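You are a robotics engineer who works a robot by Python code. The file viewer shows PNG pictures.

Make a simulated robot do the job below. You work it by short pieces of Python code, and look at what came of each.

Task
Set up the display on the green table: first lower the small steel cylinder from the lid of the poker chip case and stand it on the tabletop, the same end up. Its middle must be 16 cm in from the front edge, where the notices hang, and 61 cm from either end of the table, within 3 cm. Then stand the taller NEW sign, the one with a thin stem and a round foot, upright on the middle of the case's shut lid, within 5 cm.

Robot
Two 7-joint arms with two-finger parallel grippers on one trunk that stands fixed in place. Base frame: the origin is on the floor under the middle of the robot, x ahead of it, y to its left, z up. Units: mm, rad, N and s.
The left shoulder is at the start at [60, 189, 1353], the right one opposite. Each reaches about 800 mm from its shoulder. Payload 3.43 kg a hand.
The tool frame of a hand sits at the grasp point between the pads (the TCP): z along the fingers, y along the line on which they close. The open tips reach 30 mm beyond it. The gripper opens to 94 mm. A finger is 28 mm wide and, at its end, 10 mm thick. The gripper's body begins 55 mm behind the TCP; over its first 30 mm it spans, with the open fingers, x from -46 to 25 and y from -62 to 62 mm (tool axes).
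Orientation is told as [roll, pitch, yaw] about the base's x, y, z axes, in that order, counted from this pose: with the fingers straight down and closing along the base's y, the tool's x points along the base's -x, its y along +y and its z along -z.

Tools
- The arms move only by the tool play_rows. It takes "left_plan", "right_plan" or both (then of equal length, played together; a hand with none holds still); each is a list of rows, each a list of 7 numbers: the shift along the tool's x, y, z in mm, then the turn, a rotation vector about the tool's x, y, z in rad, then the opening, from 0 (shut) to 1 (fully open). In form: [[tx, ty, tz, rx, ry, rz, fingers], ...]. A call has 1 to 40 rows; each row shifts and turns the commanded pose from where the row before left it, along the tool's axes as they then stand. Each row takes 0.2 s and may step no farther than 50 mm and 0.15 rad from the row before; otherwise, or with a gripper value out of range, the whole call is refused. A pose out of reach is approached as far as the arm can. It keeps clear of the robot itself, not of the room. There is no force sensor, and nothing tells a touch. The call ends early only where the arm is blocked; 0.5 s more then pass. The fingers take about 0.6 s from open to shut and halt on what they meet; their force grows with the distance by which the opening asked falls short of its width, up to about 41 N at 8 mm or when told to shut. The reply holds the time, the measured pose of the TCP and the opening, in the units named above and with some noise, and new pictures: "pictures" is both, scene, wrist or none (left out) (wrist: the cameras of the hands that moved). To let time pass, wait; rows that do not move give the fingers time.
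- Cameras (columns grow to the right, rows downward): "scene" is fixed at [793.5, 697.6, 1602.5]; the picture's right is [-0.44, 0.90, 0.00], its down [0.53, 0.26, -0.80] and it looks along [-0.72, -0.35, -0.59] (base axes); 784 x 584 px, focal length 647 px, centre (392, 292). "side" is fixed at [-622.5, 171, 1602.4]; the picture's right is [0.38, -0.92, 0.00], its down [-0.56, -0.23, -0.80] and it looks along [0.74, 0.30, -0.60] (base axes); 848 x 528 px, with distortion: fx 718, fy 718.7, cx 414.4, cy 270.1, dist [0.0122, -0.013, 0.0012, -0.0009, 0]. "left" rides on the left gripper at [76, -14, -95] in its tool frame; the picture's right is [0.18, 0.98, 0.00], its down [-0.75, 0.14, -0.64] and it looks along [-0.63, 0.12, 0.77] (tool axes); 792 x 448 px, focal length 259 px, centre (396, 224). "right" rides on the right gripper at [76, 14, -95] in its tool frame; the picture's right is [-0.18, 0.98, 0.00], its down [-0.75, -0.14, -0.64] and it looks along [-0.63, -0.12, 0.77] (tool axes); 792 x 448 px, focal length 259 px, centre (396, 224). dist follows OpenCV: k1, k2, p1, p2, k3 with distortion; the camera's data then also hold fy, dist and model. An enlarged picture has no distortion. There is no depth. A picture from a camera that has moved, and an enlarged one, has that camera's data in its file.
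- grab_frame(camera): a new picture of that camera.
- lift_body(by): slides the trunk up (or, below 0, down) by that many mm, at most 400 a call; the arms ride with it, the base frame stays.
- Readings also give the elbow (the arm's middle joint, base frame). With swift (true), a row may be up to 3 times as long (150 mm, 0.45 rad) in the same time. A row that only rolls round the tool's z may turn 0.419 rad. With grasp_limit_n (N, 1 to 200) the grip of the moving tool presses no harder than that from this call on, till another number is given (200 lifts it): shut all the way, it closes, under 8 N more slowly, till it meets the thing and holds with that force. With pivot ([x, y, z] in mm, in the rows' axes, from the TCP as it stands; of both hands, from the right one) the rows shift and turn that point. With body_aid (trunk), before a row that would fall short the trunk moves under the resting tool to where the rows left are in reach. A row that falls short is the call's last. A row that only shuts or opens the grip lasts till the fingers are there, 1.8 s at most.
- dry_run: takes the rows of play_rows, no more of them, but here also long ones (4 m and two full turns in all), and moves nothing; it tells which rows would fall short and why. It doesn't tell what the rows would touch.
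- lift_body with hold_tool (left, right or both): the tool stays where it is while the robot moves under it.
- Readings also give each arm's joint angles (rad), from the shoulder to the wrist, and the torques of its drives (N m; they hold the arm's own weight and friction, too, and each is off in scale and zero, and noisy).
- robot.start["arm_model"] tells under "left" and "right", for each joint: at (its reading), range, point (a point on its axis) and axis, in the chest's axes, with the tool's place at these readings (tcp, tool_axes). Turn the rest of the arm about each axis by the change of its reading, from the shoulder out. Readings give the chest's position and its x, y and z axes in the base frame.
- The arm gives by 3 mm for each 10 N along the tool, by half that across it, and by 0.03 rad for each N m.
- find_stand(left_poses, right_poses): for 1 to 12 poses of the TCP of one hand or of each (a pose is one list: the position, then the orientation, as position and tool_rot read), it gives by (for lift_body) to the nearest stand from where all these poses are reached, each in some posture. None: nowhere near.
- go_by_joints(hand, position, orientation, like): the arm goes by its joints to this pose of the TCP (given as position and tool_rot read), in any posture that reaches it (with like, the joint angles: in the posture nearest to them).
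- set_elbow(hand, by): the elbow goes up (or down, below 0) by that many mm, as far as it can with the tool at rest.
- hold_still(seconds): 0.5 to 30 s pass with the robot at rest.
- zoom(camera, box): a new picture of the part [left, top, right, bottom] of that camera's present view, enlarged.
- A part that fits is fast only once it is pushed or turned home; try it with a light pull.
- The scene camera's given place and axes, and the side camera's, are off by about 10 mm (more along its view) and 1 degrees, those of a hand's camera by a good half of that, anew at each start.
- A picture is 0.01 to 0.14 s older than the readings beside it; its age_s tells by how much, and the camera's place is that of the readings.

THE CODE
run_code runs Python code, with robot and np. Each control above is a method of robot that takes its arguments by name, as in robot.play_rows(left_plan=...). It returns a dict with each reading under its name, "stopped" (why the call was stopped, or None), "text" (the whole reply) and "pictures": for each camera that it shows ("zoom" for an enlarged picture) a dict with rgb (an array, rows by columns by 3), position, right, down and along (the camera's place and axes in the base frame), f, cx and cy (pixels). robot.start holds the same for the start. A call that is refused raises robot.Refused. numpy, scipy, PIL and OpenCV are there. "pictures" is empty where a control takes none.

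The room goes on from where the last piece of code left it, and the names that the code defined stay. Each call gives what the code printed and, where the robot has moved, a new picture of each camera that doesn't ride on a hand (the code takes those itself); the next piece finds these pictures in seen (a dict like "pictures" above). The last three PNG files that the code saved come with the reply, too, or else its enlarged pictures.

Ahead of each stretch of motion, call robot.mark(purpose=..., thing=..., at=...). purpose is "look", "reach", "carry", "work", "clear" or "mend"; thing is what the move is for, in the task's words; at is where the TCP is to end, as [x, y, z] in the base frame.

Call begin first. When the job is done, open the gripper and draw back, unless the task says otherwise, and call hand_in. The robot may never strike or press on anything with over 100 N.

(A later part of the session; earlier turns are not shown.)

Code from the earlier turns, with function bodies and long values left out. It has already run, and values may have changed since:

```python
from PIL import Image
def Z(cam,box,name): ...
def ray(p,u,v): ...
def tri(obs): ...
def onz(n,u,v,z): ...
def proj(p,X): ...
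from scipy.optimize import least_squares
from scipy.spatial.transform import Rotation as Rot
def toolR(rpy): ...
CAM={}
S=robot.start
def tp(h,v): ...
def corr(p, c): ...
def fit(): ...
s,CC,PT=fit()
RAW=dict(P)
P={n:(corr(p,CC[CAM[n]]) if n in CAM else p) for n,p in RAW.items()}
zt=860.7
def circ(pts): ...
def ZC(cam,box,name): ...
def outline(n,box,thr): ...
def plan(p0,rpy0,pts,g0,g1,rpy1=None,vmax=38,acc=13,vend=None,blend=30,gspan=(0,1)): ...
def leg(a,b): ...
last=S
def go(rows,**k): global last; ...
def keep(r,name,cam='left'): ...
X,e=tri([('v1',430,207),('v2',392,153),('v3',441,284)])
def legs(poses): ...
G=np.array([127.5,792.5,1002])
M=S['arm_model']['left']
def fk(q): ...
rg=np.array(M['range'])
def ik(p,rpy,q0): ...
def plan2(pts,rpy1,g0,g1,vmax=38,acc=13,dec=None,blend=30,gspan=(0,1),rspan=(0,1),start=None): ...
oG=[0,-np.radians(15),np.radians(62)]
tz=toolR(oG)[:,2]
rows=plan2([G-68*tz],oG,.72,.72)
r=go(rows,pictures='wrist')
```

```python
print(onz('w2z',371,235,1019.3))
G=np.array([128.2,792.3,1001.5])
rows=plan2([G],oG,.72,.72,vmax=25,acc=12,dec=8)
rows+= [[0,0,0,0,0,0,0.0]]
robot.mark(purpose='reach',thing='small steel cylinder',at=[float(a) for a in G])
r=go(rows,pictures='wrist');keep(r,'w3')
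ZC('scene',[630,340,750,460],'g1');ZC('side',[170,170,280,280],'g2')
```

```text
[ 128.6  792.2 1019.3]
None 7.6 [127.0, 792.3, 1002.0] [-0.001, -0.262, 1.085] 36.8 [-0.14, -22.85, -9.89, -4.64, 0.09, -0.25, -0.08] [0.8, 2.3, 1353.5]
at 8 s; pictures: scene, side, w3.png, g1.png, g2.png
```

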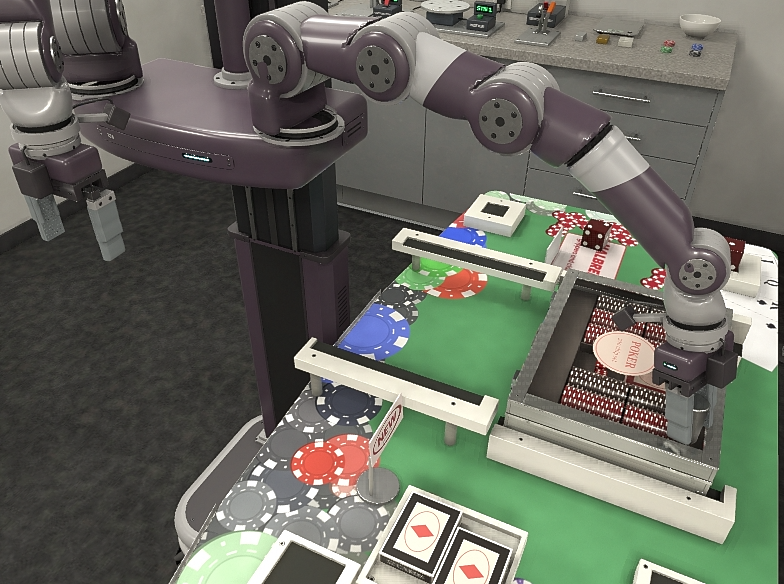

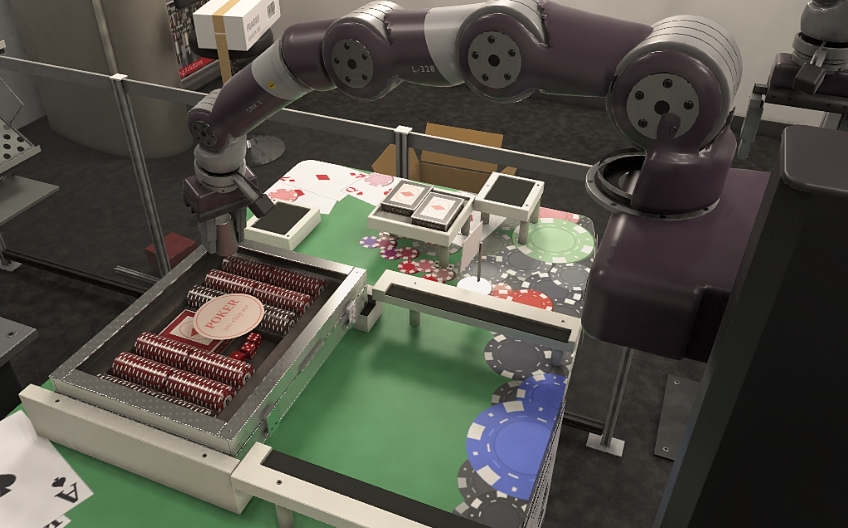

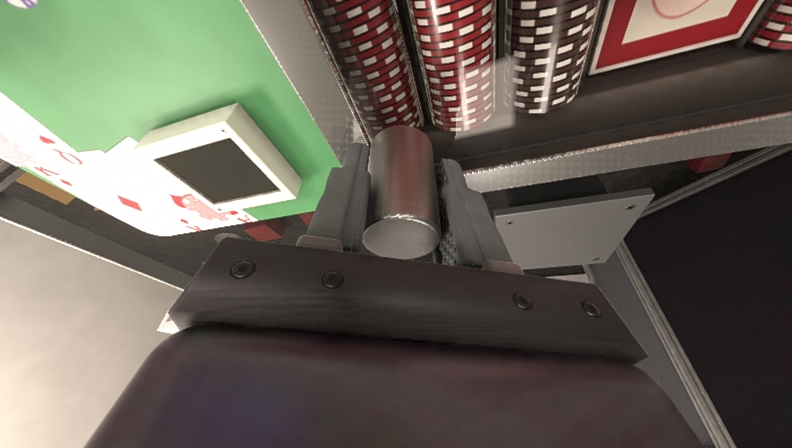

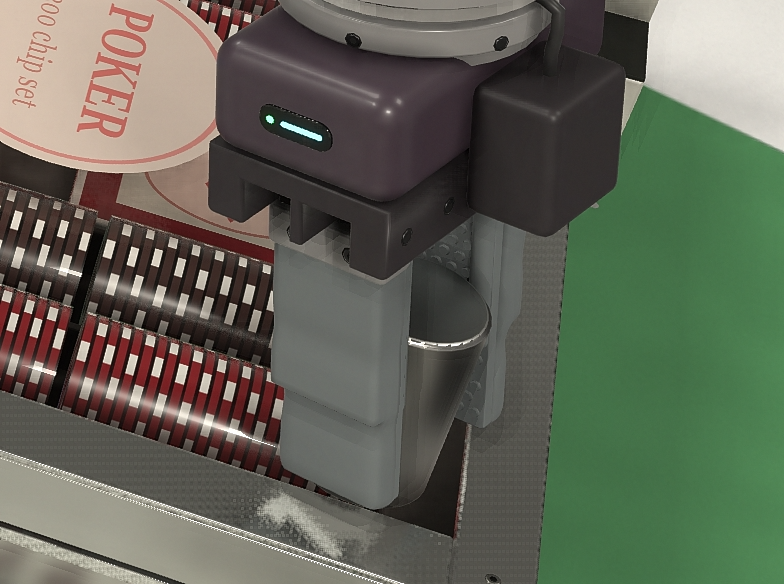

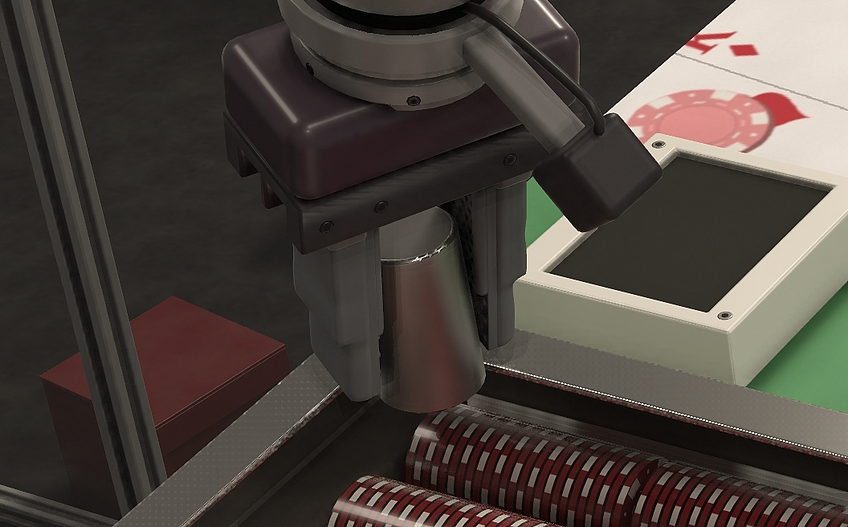

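```python
r=robot.zoom(camera='left',box=[320,110,490,280]);print(r['text']);Image.fromarray(r['pictures']['zoom']['rgb']).save('g3.png')
p=r['pictures']['zoom'];RAW['g3']=p;CAM['g3']='left';P['g3']=corr(p,CC['left'])
```

```text
2.63 times; it has an f, cx and cy of its own
at 8 s; pictures: g3.png
```

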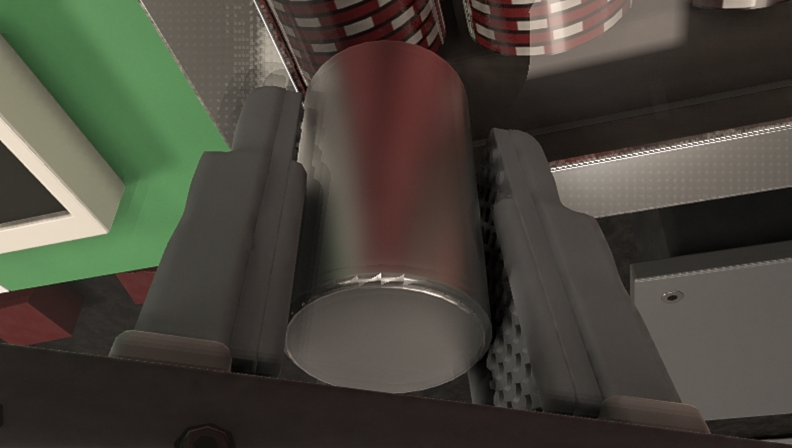

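```python
oE=[0,-np.radians(15),np.radians(-8)]
T=np.array([2.5,405.5,903.0])
p=np.array(last['left_position'])
rows=plan2([p+[0,-3,48],[10,450,1045],[T[0],T[1],985],T+[0,0,14]],oE,0,0,vmax=38,acc=9,dec=9,blend=[35,60,40],rspan=(0.06,0.8))
print(len(rows),robot.dry_run(left_plan=rows)['text']);print(plan2.X)
robot.mark(purpose='carry',thing='small steel cylinder',at=[float(a) for a in T])
r=go(rows,pictures='wrist');keep(r,'w4');print(last['left_joint angles'])
ZC('scene',[370,240,510,380],'h1');ZC('side',[370,300,530,470],'h2')
```

```text
18 every row is in reach
[[ 127.   791.9 1008.2]
 [ 126.8  790.5 1023.1]
 [ 123.4  779.2 1043.2]
 [ 113.3  749.4 1049.4]
 [ 101.1  714.2 1048.9]
 [  88.9  678.9 1048.4]
 [  76.8  643.7 1047.9]
 [  64.6  608.4 1047.3]
 [  52.5  573.1 1046.8]
 [  40.3  537.9 1046.3]
 [  28.1  502.6 1045.7]
 [  16.7  467.6 1040.7]
 [   7.9  435.8 1023.9]
 [   4.1  415.2  993.4]
 [   2.7  406.6  962. ]
 [   2.5  405.5  938.2]
 [   2.5  405.5  923.2]
 [   2.5  405.5  917. ]]
None 11.6 [1.4, 404.6, 916.1] [-0.001, -0.254, -0.141] 36.6 [0.24, -13.44, -5.69, -1.34, 0.06, 0.53, -0.05] [0.7, 2.2, 1345.6]
[2.025, 0.489, 1.55, 1.059, 0.848, 0.279, -3.011]
at 12 s; pictures: scene, side, w4.png, h1.png, h2.png
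```

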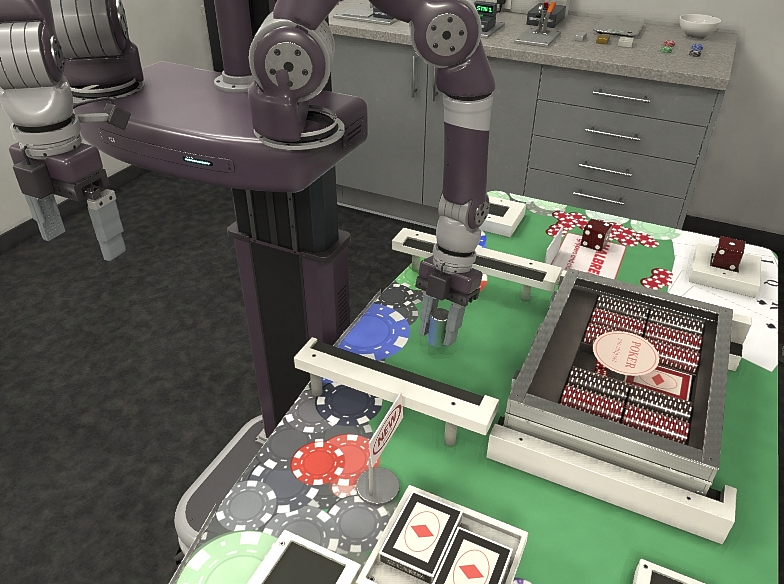

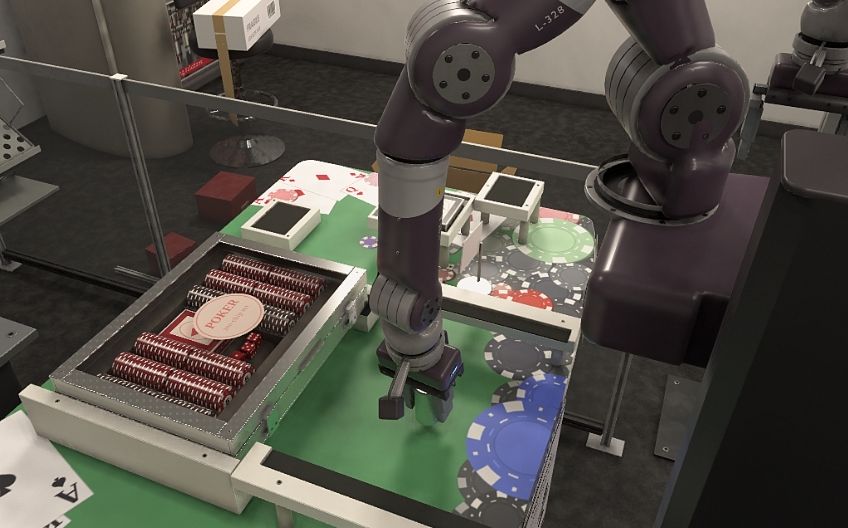

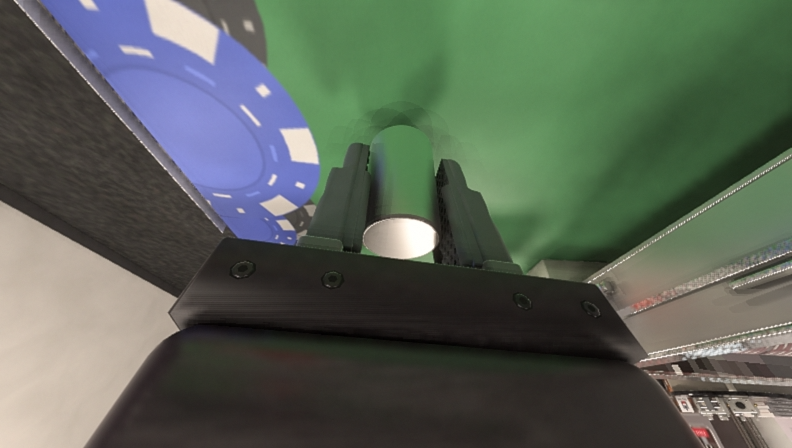

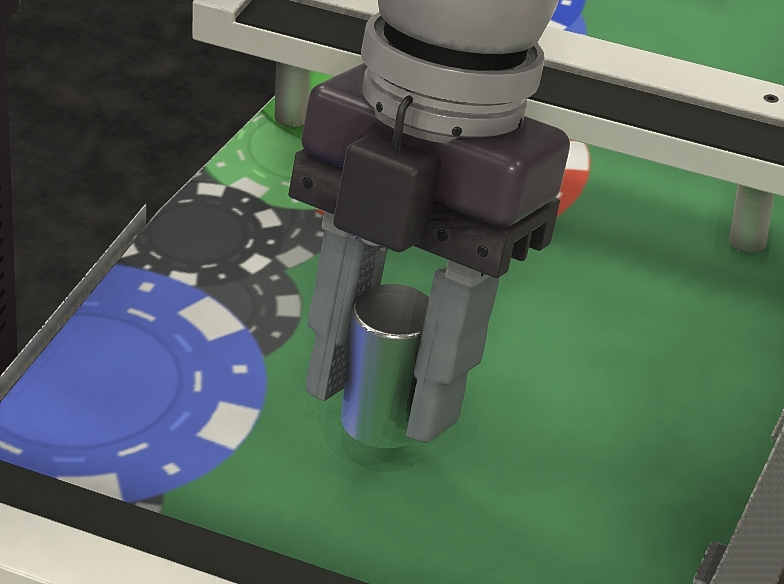

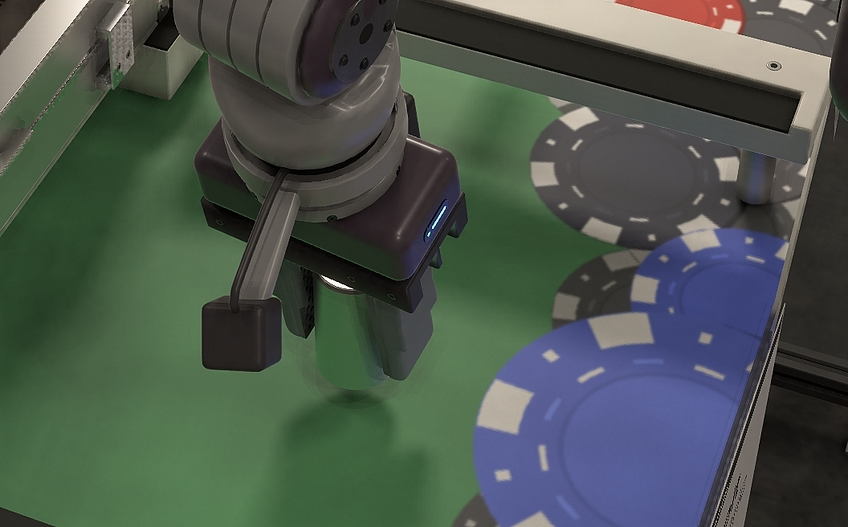

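```python
print(tri([('h1',228,423),('h2',504,406),('w4',299,142)]),tri([('h1',228,423),('h2',504,406)]),tri([('h1',228,423),('w4',299,142)]))
print(tri([('h1',240,369),('w4',263,90)]))
print('edge',onz('w4',70,0,zt),onz('w4',130,95,zt),onz('w4',200,195,zt))
print('top',onz('h1',392,310,916.1+17.4),onz('w4',401,238,916.1+17.4),tri([('h1',392,310),('w4',401,238)]))
for z in (872,874,876): print(z,circ([onz('h1',u,v,z) for u,v in [(342,418),(347,432),(362,442),(382,446),(405,442)]]),circ([onz('h2',u,v,z) for u,v in [(315,362),(321,379),(335,387),(352,390),(372,386),(384,378)]]))
```

```text
(array([ 14.9, 337.8, 859.2]), [0.6, 2.4, 2.5]) (array([ 16.9, 338.6, 860.4]), [0.2, 0.2]) (array([ 13.5, 336.7, 857.2]), [0.1, 0.1])
(array([-19.5, 327. , 858.8]), [0.3, 0.3])
edge [-53.  260.  860.7] [-12.7 253.2 860.7] [ 68.1 245.1 860.7]
top [  2.7 403.  933.5] [ -0.5 403.2 933.5] (array([  1.4, 402.9, 932.4]), [0.4, 0.4])
872 (array([ -0.4, 400.3]), np.float64(16.32803572933406)) (array([  5.3, 405. ]), np.float64(16.28790857009692))
874 (array([  1.8, 401.1]), np.float64(16.283467456095412)) (array([  3.6, 404.3]), np.float64(16.243530630296718))
876 (array([  4. , 401.9]), np.float64(16.23889918283478)) (array([  1.9, 403.7]), np.float64(16.199152690486297))
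at 12 s; pictures: none, as the robot has not moved
```

```python
p=np.array(last['left_position']);T=p+[0,1.5,-15.8]
rows=plan2([T],last['left_tool_rot'],0,0,vmax=7,acc=8,dec=3)
print(plan2.X,robot.dry_run(left_plan=rows)['text'])
robot.mark(purpose='carry',thing='small steel cylinder',at=[float(a) for a in T])
r=go(rows,pictures='wrist');keep(r,'w5')
ZC('scene',[400,285,480,365],'h3');ZC('side',[390,370,480,450],'h4')
for z in (859,861,863): print(z,[proj(P['h3'],[2.5+17*np.cos(a),404.5+17*np.sin(a),z]) for a in (0.4,)])
```

```text
[[  1.4 405.  911.6]
 [  1.4 405.6 906. ]
 [  1.4 405.9 902. ]
 [  1.4 406.1 900.3]] every row is in reach
None 12.6 [1.3, 407.7, 901.2] [-0.001, -0.254, -0.14] 36.6 [-0.69, -12.6, -5.4, -1.75, 0.08, 0.6, -0.05] [0.7, 2.0, 1345.6]
859 [array([383. , 508.2])]
861 [array([383.4, 501.9])]
863 [array([383.8, 495.5])]
at 13 s; pictures: scene, side, w5.png, h3.png, h4.png
```

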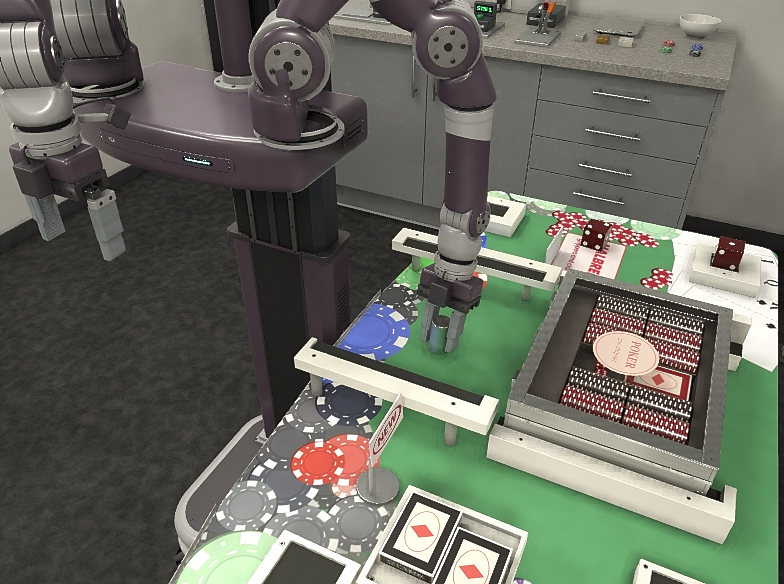

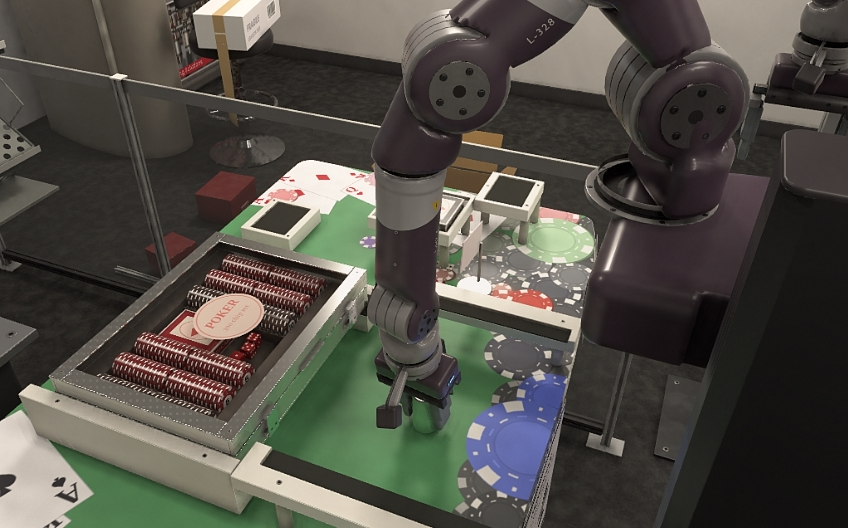

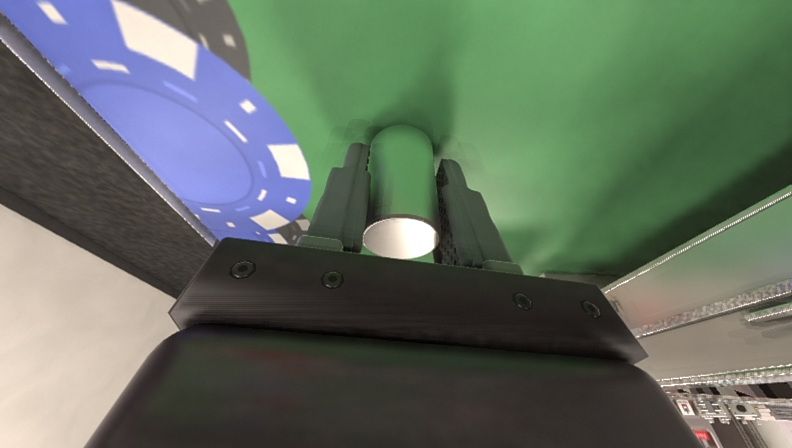

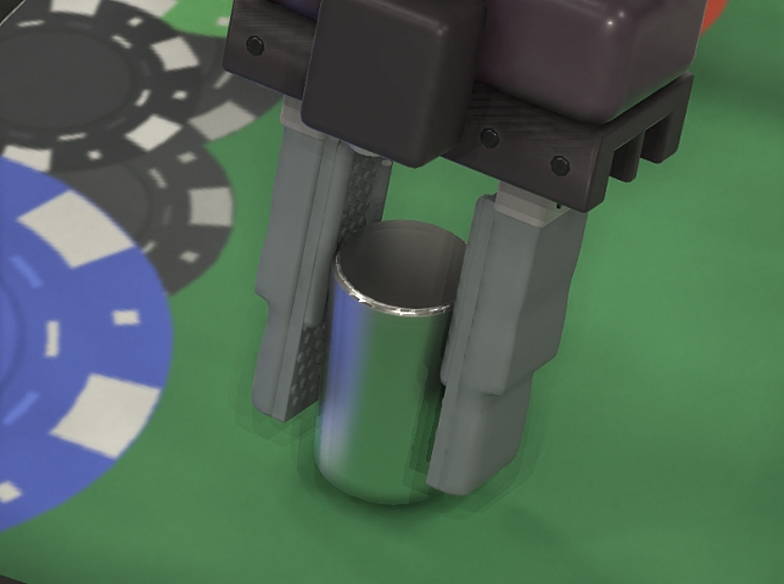

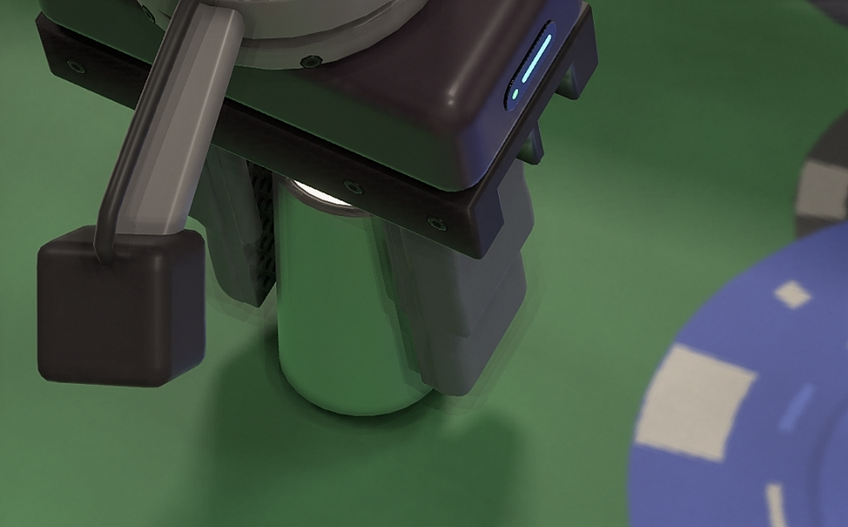

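```python
p=np.array(last['left_position']);T=p+[8,4,95]
rows=[[0,0,0,0,0,0,.66]]+plan2([p+[0,0,55],T],last['left_tool_rot'],.66,.66,vmax=38,acc=13,blend=25)
print(len(rows),robot.dry_run(left_plan=rows)['text'])
robot.mark(purpose='clear',thing='small steel cylinder',at=[float(a) for a in T])
r=go(rows,pictures='wrist');keep(r,'w6');print(last['left_joint angles'])
ZC('scene',[400,285,480,365],'h5');ZC('scene',[330,385,440,515],'s1b')
```

```text
6 every row is in reach
None 15.2 [8.5, 412.0, 994.2] [0.001, -0.259, -0.141] 61.7 [-0.5, -10.92, -6.2, -1.54, 0.06, 0.31, 0.02] [0.7, 1.8, 1345.6]
[1.997, 0.185, 1.449, 1.393, 0.726, 0.335, -2.852]
at 15 s; pictures: scene, side, w6.png, h5.png, s1b.png
```

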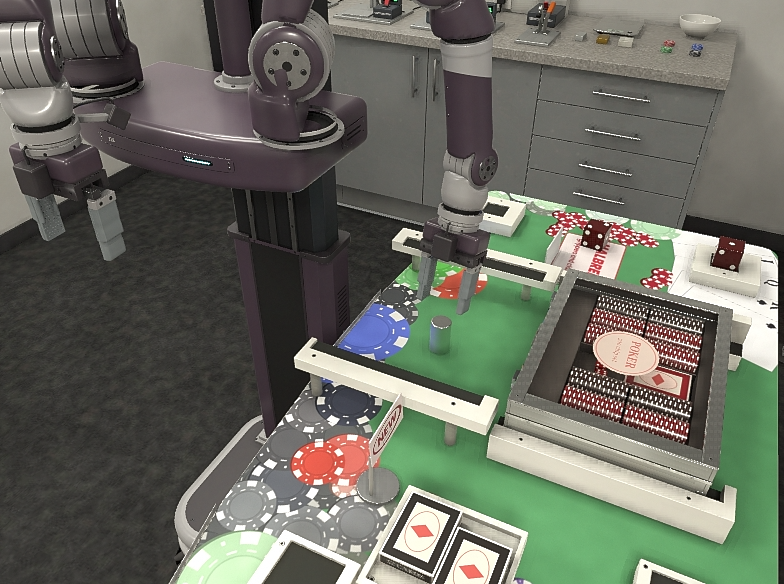

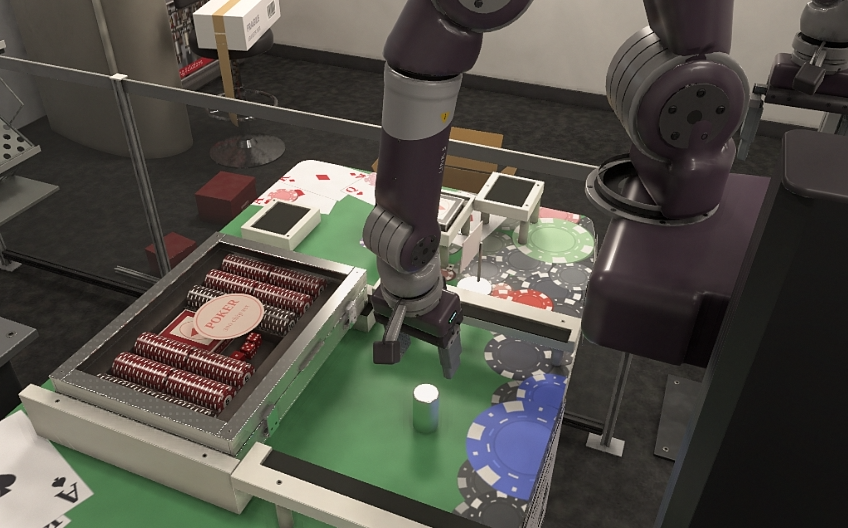

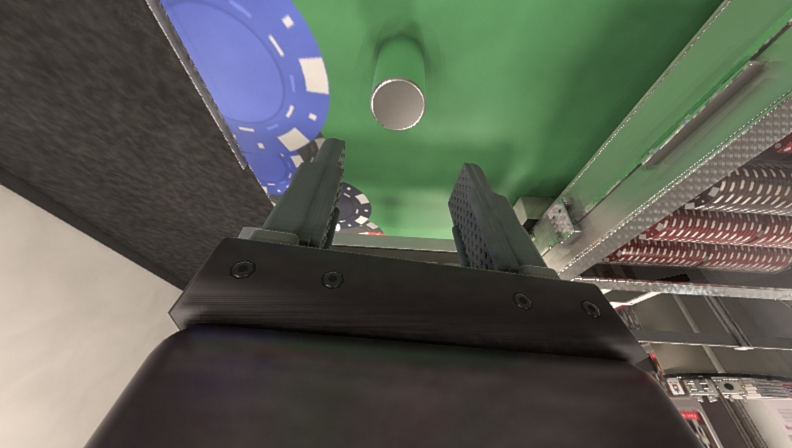

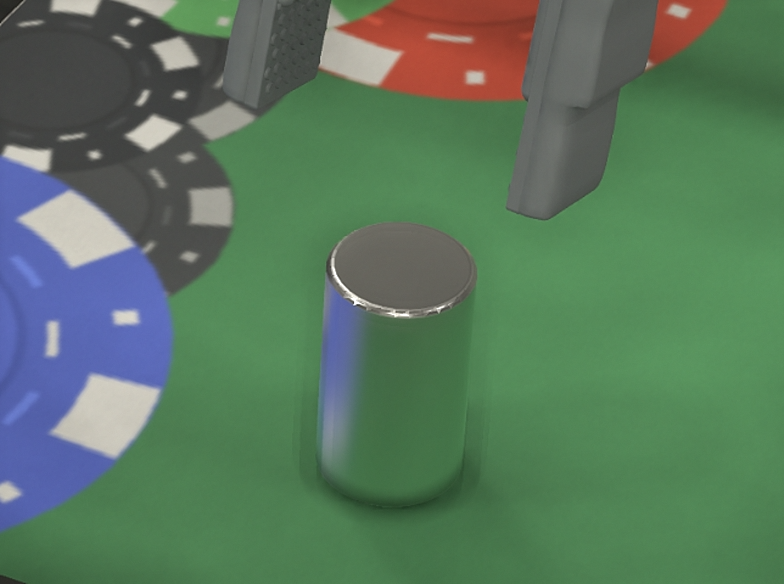

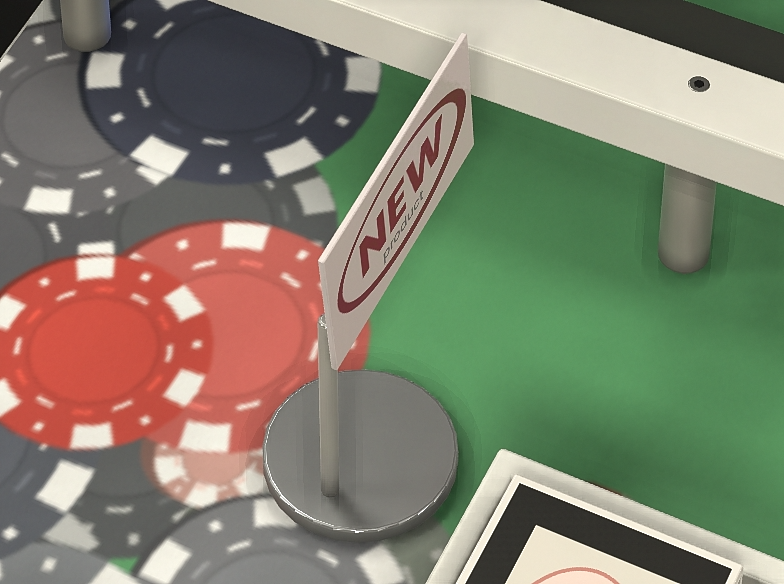

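```python
print('cyl',tri([('h5',401,268),('w6',398,104)]))
oS=[0,0,-0.033]
GS=np.array([303,442.6,962.])
rows=plan2([[130,428,1052],[303,442.6,1064],[303,442.6,1030]],oS,.66,.42,vmax=40,acc=13,dec=10,blend=[60,35],rspan=(0,.8))
print(len(rows),robot.dry_run(left_plan=rows)['text']);print(plan2.X)
robot.mark(purpose='reach',thing='taller NEW sign',at=[float(a) for a in GS])
r=go(rows,pictures='wrist');keep(r,'w7');print(last['left_joint angles'])
ZC('left',[300,20,520,260],'w7z');ZC('side',[425,170,535,305],'s2b')
for k in ['sTx','sT-x','stemT','stemB']: print(k,proj(P['w7z'],PT[k]))
```

```text
cyl (array([  1.5, 405. , 917.6]), [0.6, 0.6])
12 every row is in reach
[[  16.1  413.   997.8]
 [  34.5  415.4 1006.6]
 [  63.7  419.3 1020.4]
 [  97.3  423.6 1035.5]
 [ 132.4  427.6 1046.9]
 [ 168.6  431.2 1054. ]
 [ 205.5  434.4 1057.2]
 [ 242.4  437.5 1059.8]
 [ 276.5  440.4 1061.6]
 [ 298.3  442.2 1051.4]
 [ 302.9  442.6 1036.5]
 [ 303.   442.6 1030. ]]
None 19.1 [304.6, 443.5, 1031.1] [0.001, 0.001, -0.037] 39.4 [0.3, -17.35, -6.32, -1.69, 0.05, -0.03, -0.07] [0.4, 2.7, 1345.4]
[0.803, 1.049, -0.173, 2.142, -0.016, 0.12, -0.824]
sTx [366.3 335.1]
sT-x [431.2  70.5]
stemT [361.3 266.6]
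stemB [362.6 200.1]
at 19 s; pictures: scene, side, w7.png, w7z.png, s2b.png
```

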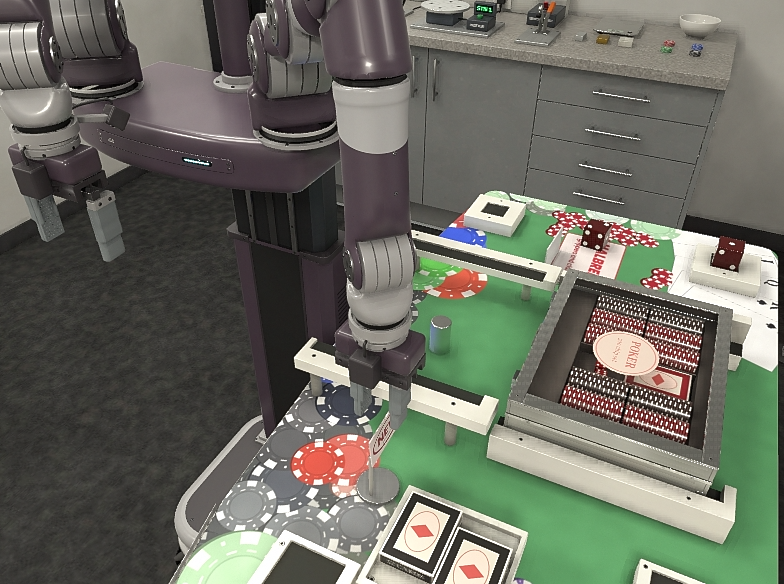

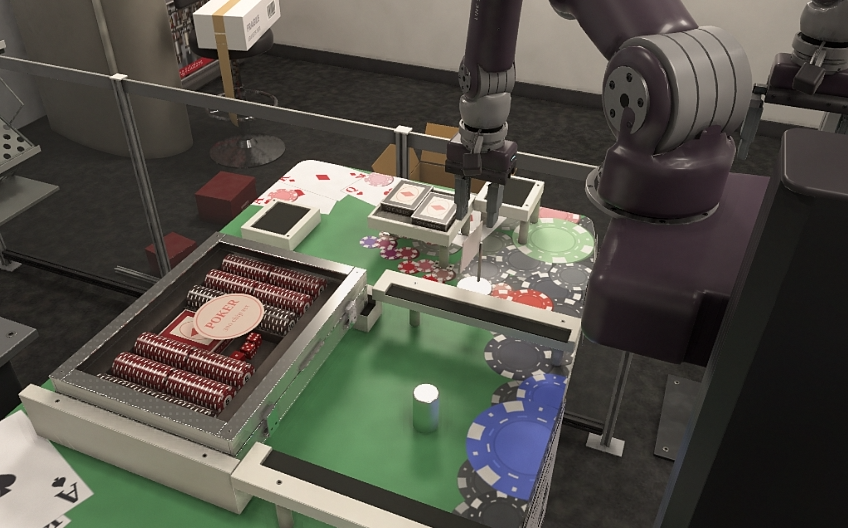

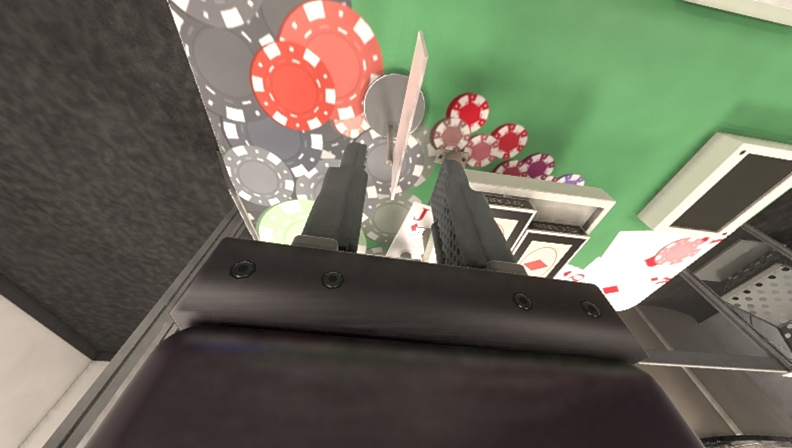

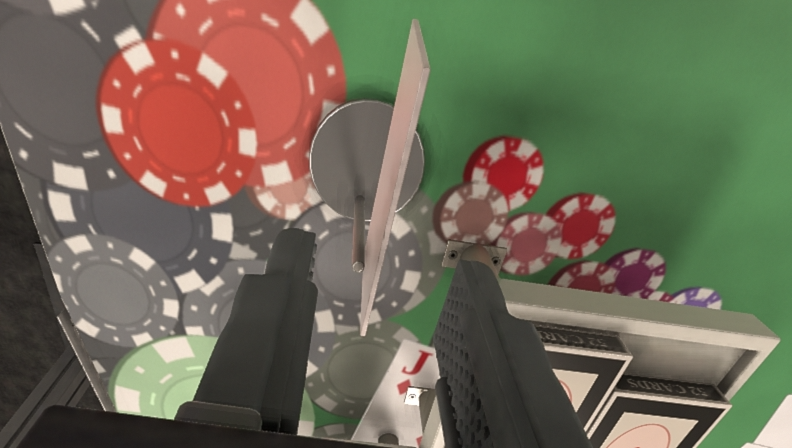

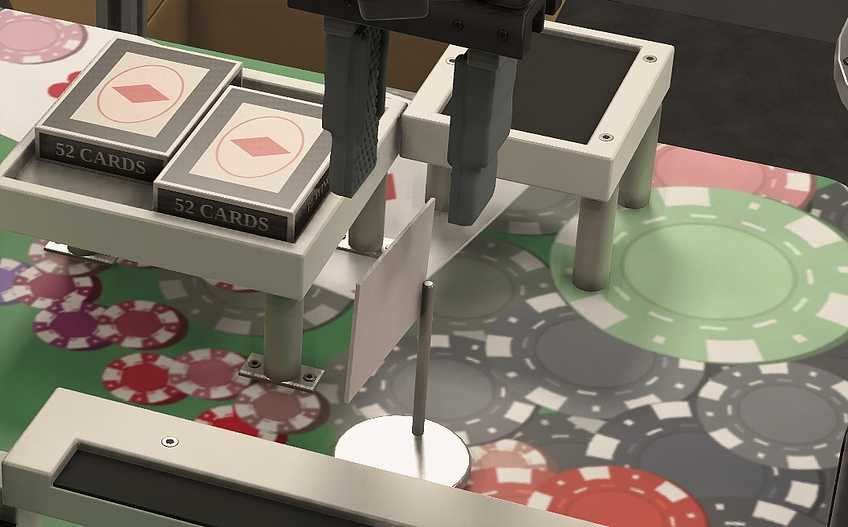

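```python
a=tri([('w7z',363.5,335),('s1',322,262),('s2',437,60)]);b=tri([('w7z',426,68),('s1',463,35),('s2',330,181)]);c=tri([('w7z',415,21),('s1',472,146),('s2',315,350)])
print(a,b,c)
print(onz('w7z',363.5,335,980.6),onz('w7z',426,68,991.3),onz('w7z',415,21,937.9),onz('w7z',358,266,944.7))
print('foot',circ([onz('w7z',u,v,866) for u,v in [(310,160),(367,101),(423,160),(345,216),(325,120),(412,195)]]))
```

```text
(array([335.2, 441.1, 980.6]), [0.6, 0.5, 0.1]) (array([248.9, 443.9, 991.2]), [0.9, 0.3, 0.6]) (array([242.6, 444.2, 937.8]), [1.0, 1.0, 0.2])
[335.3 440.5 980.6] [248.9 443.  991.3] [242.8 443.2 937.9] [325.9 436.7 944.7]
foot (array([308.3, 437.5]), np.float64(29.026950931952374))
at 19 s; pictures: none, as the robot has not moved
```

```python
GS=np.array([304,441.7,962.])
oS=[0,0,-0.032]
rows=plan2([[304,441.7,1000],GS],oS,.42,.2,vmax=25,acc=12,dec=8,gspan=(.2,1))+[[0,0,0,0,0,0,0]]
print(len(rows),robot.dry_run(left_plan=rows)['text'])
robot.mark(purpose='reach',thing='taller NEW sign',at=[float(a) for a in GS])
r=go(rows,pictures='wrist',grasp_limit_n=25);keep(r,'w8')
ZC('left',[300,20,520,280],'w8z');ZC('scene',[330,385,440,515],'s1c');ZC('side',[425,190,535,305],'s2c')
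```

```text
6 every row is in reach
None 21.8 [303.7, 439.8, 961.4] [-0.005, 0.001, -0.026] 6.0 [0.02, -17.94, -6.45, -1.69, -0.07, -0.01, 0.04] [0.3, 2.5, 1345.4]
at 22 s; pictures: scene, side, w8z.png, s1c.png, s2c.png
```

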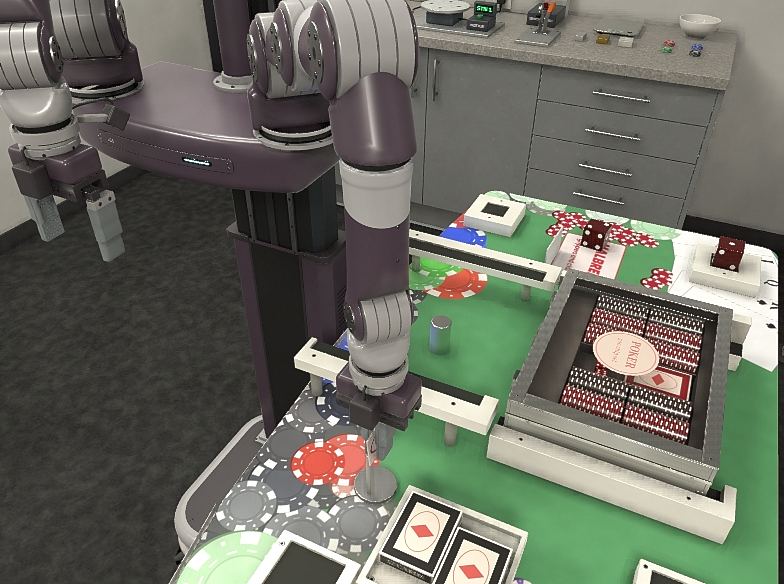

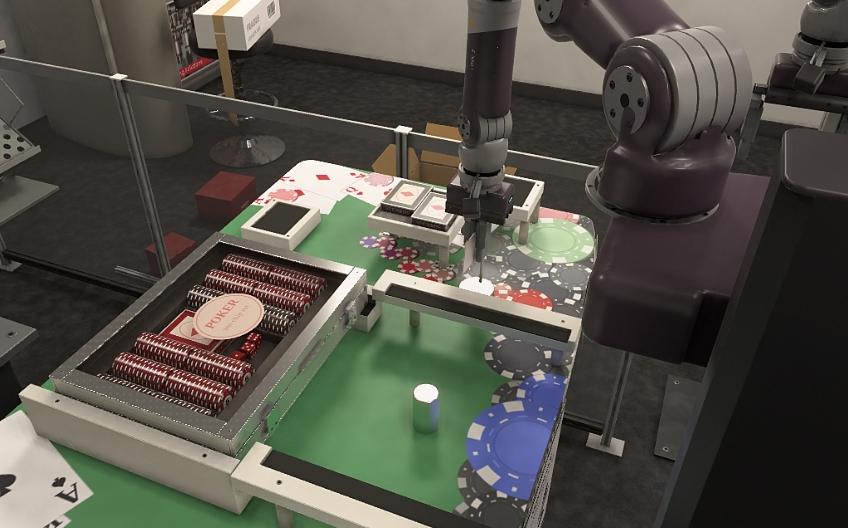

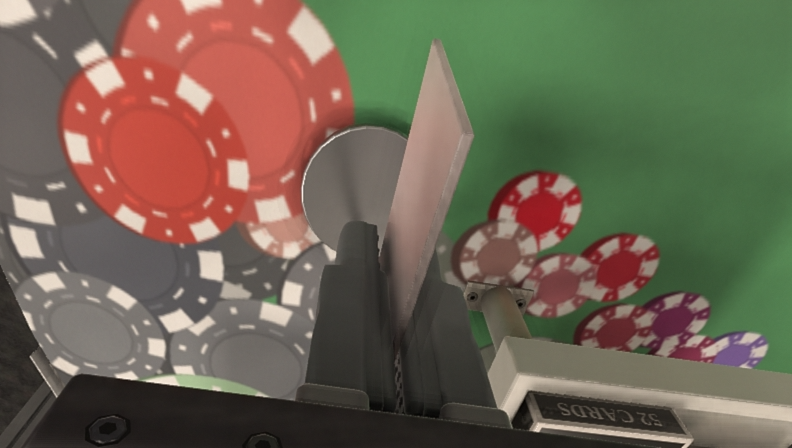

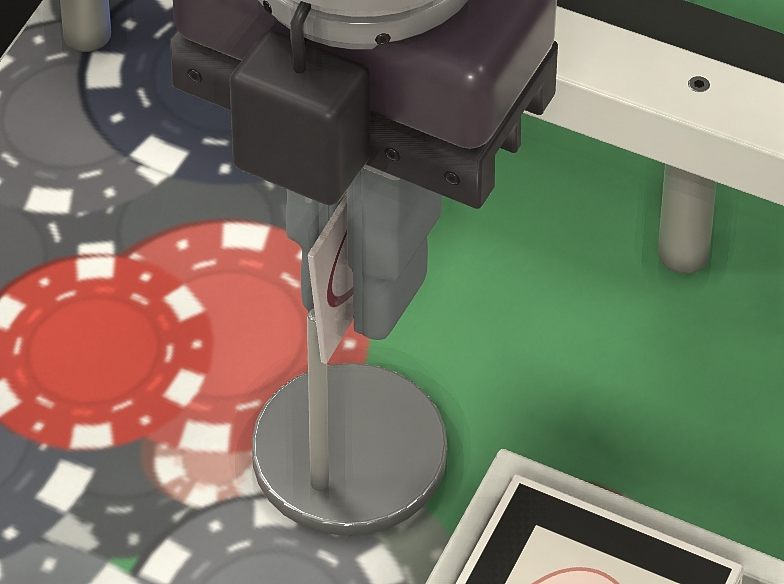

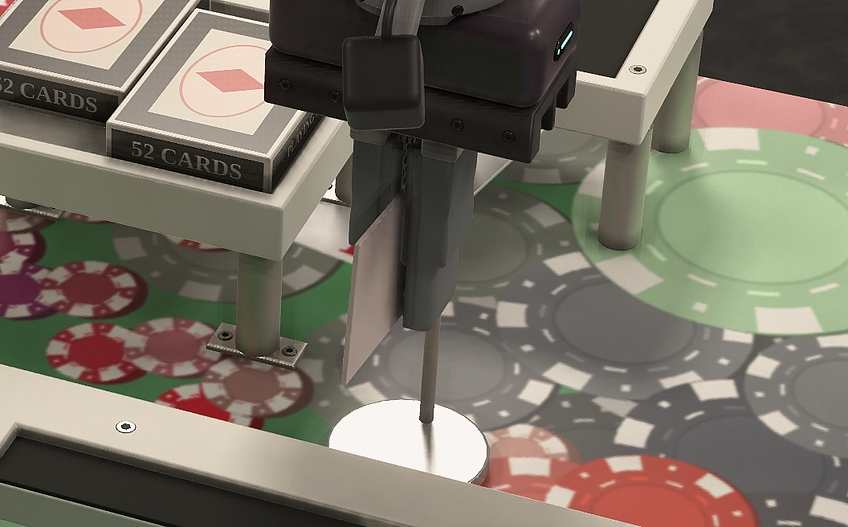

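```python
fc=circ([onz('s1c',u,v,866) for u,v in [(254,444),(350,364),(446,442),(350,523),(280,503),(420,498),(420,388)]]);print(fc)
p=np.array(last['left_position']);off=np.r_[fc[0],zt]-p;print(off)
LID=np.array([-9.5,703.9,960.4]);TS=LID-off;print(TS)
oP=[0,0,last['left_tool_rot'][2]]
rows=plan2([[p[0],p[1],1110],[TS[0],TS[1],1110],TS+[0,0,13]],oP,0,0,vmax=38,acc=9,dec=8,blend=[50,35])
print(len(rows),robot.dry_run(left_plan=rows)['text']);print(plan2.X)
robot.mark(purpose='carry',thing='taller NEW sign',at=[float(a) for a in TS])
r=go(rows,pictures='wrist');keep(r,'w9')
ZC('left',[300,20,520,280],'w9z');ZC('scene',[570,260,700,390],'k1');ZC('side',[160,215,300,350],'k2')
```

```text
(array([307.9, 435.5]), np.float64(29.452641179702624))
[   4.2   -4.3 -100.7]
[ -13.7  708.2 1061.1]
20 every row is in reach
[[ 303.7  439.8  967.3]
 [ 303.7  439.8  981.7]
 [ 303.7  439.8 1004.5]
 [ 303.7  439.8 1035.8]
 [ 303.1  440.3 1071.5]
 [ 290.2  451.2 1101.7]
 [ 264.2  473.2 1110. ]
 [ 236.9  496.3 1110. ]
 [ 209.6  519.3 1110. ]
 [ 182.4  542.4 1110. ]
 [ 155.1  565.4 1110. ]
 [ 127.9  588.5 1110. ]
 [ 100.6  611.6 1110. ]
 [  73.4  634.6 1110. ]
 [  46.1  657.7 1110. ]
 [  19.1  680.5 1110. ]
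 [  -1.7  698.1 1106.4]
 [ -11.9  706.7 1091.9]
 [ -13.6  708.2 1079.4]
 [ -13.7  708.2 1074.1]]
None 27.0 [-13.9, 707.9, 1075.8] [0.003, -0.003, -0.03] 6.0 [-0.66, -23.36, -9.37, -4.13, -0.01, -0.03, 0.03] [0.4, 3.5, 1346.5]
at 27 s; pictures: scene, side, w9z.png, k1.png, k2.png
```

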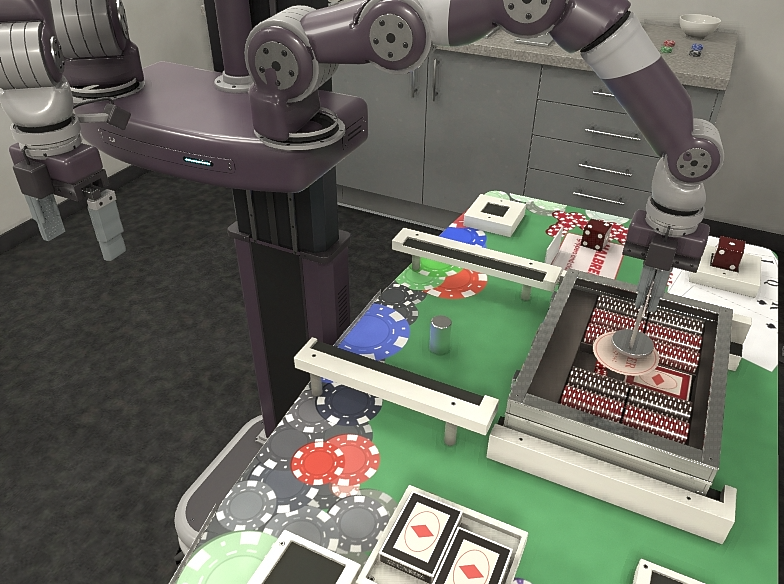

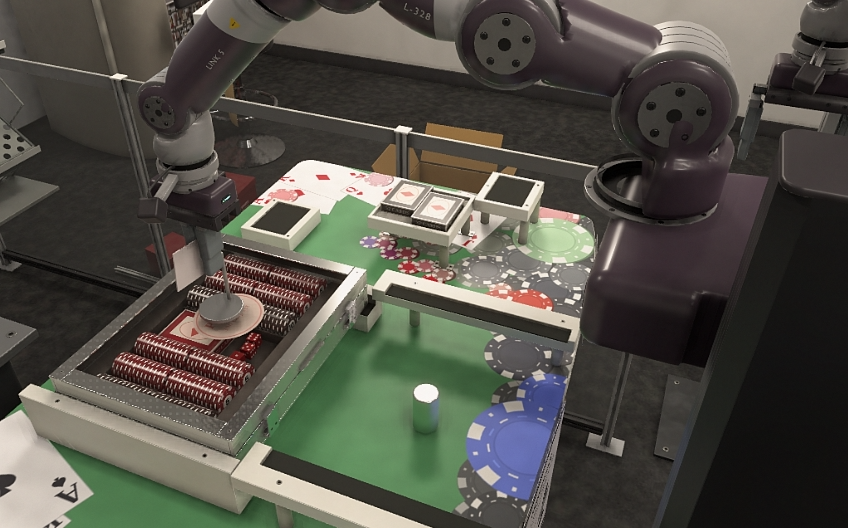

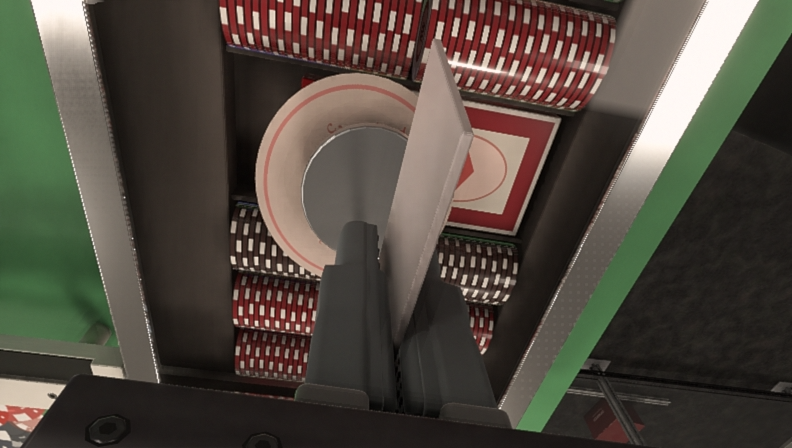

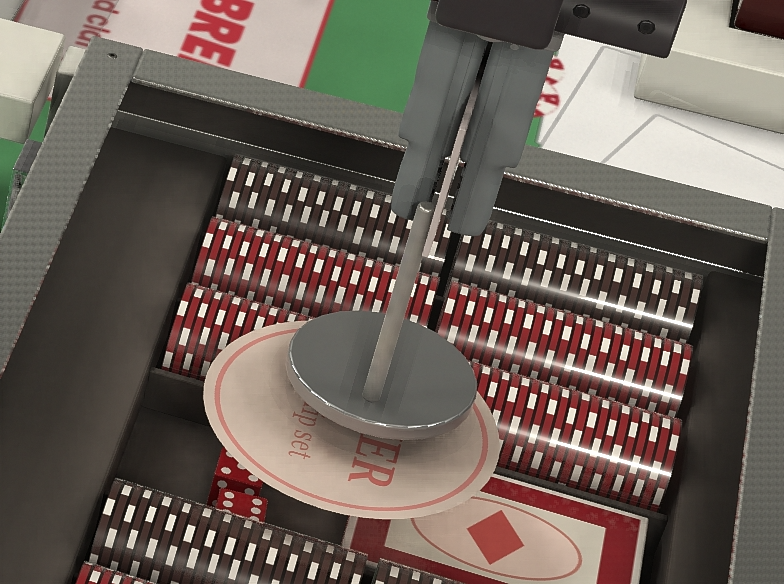

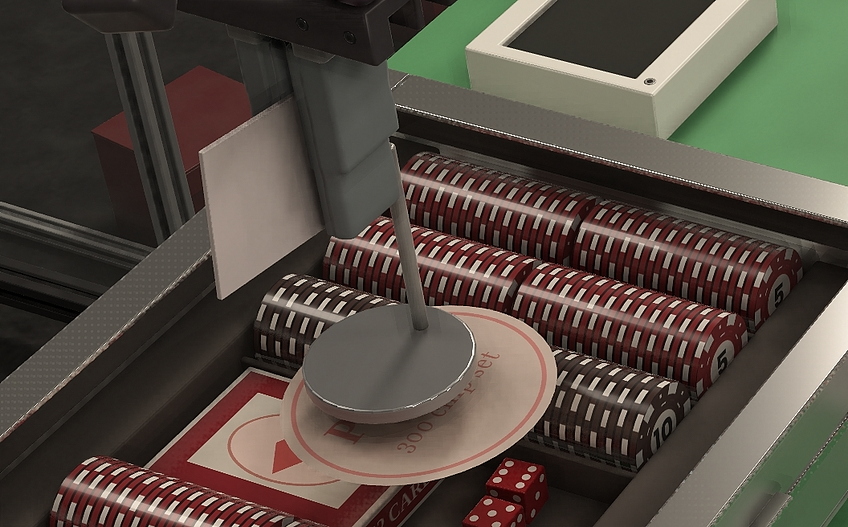

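```python
print(tri([('k1',372,397),('k2',420,326)]),tri([('k1',425,207),('k2',392,146)]))
print('was',tri([('s1c',320,486),('s2c',427,419)]))
for z in (979,981,983): print(z,circ([onz('k1',u,v,z) for u,v in [(290,355),(365,310),(476,385),(400,427),(320,402),(450,345)]]),circ([onz('k2',u,v,z) for u,v in [(303,370),(400,303),(474,345),(380,410),(330,325),(450,385)]]))
```

```text
(array([  9.2, 703.5, 979.6]), [0.1, 0.1]) (array([  10.1,  702.1, 1057.7]), [0.3, 0.3])
was (array([326. , 434.3, 865.9]), [0.4, 0.4])
979 (array([ -7.8, 703.7]), np.float64(29.606994678471338)) (array([ -8.3, 704.8]), np.float64(29.52236469147099))
981 (array([ -5.2, 703.7]), np.float64(29.512361334444925)) (array([-10.2, 703.1]), np.float64(29.42820262250386))
983 (array([ -2.6, 703.7]), np.float64(29.417727990434987)) (array([-12.1, 701.4]), np.float64(29.334040553552192))
at 27 s; pictures: none, as the robot has not moved
```

```python
p=np.array(last['left_position']);T=p+[0,0,-14.6]
rows=plan2([T],last['left_tool_rot'],0,0,vmax=7,acc=8,dec=3)
robot.mark(purpose='carry',thing='taller NEW sign',at=[float(a) for a in T])
r=go(rows,pictures='wrist');keep(r,'w10')
ZC('scene',[570,260,700,390],'k3');ZC('side',[160,215,300,350],'k4')
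```

```text
None 28.2 [-13.3, 708.5, 1061.7] [0.001, -0.003, -0.03] 6.0 [-0.76, -21.99, -9.36, -4.25, -0.02, -0.02, 0.01] [0.4, 3.3, 1346.5]
at 28 s; pictures: scene, side, w10.png, k3.png, k4.png
```

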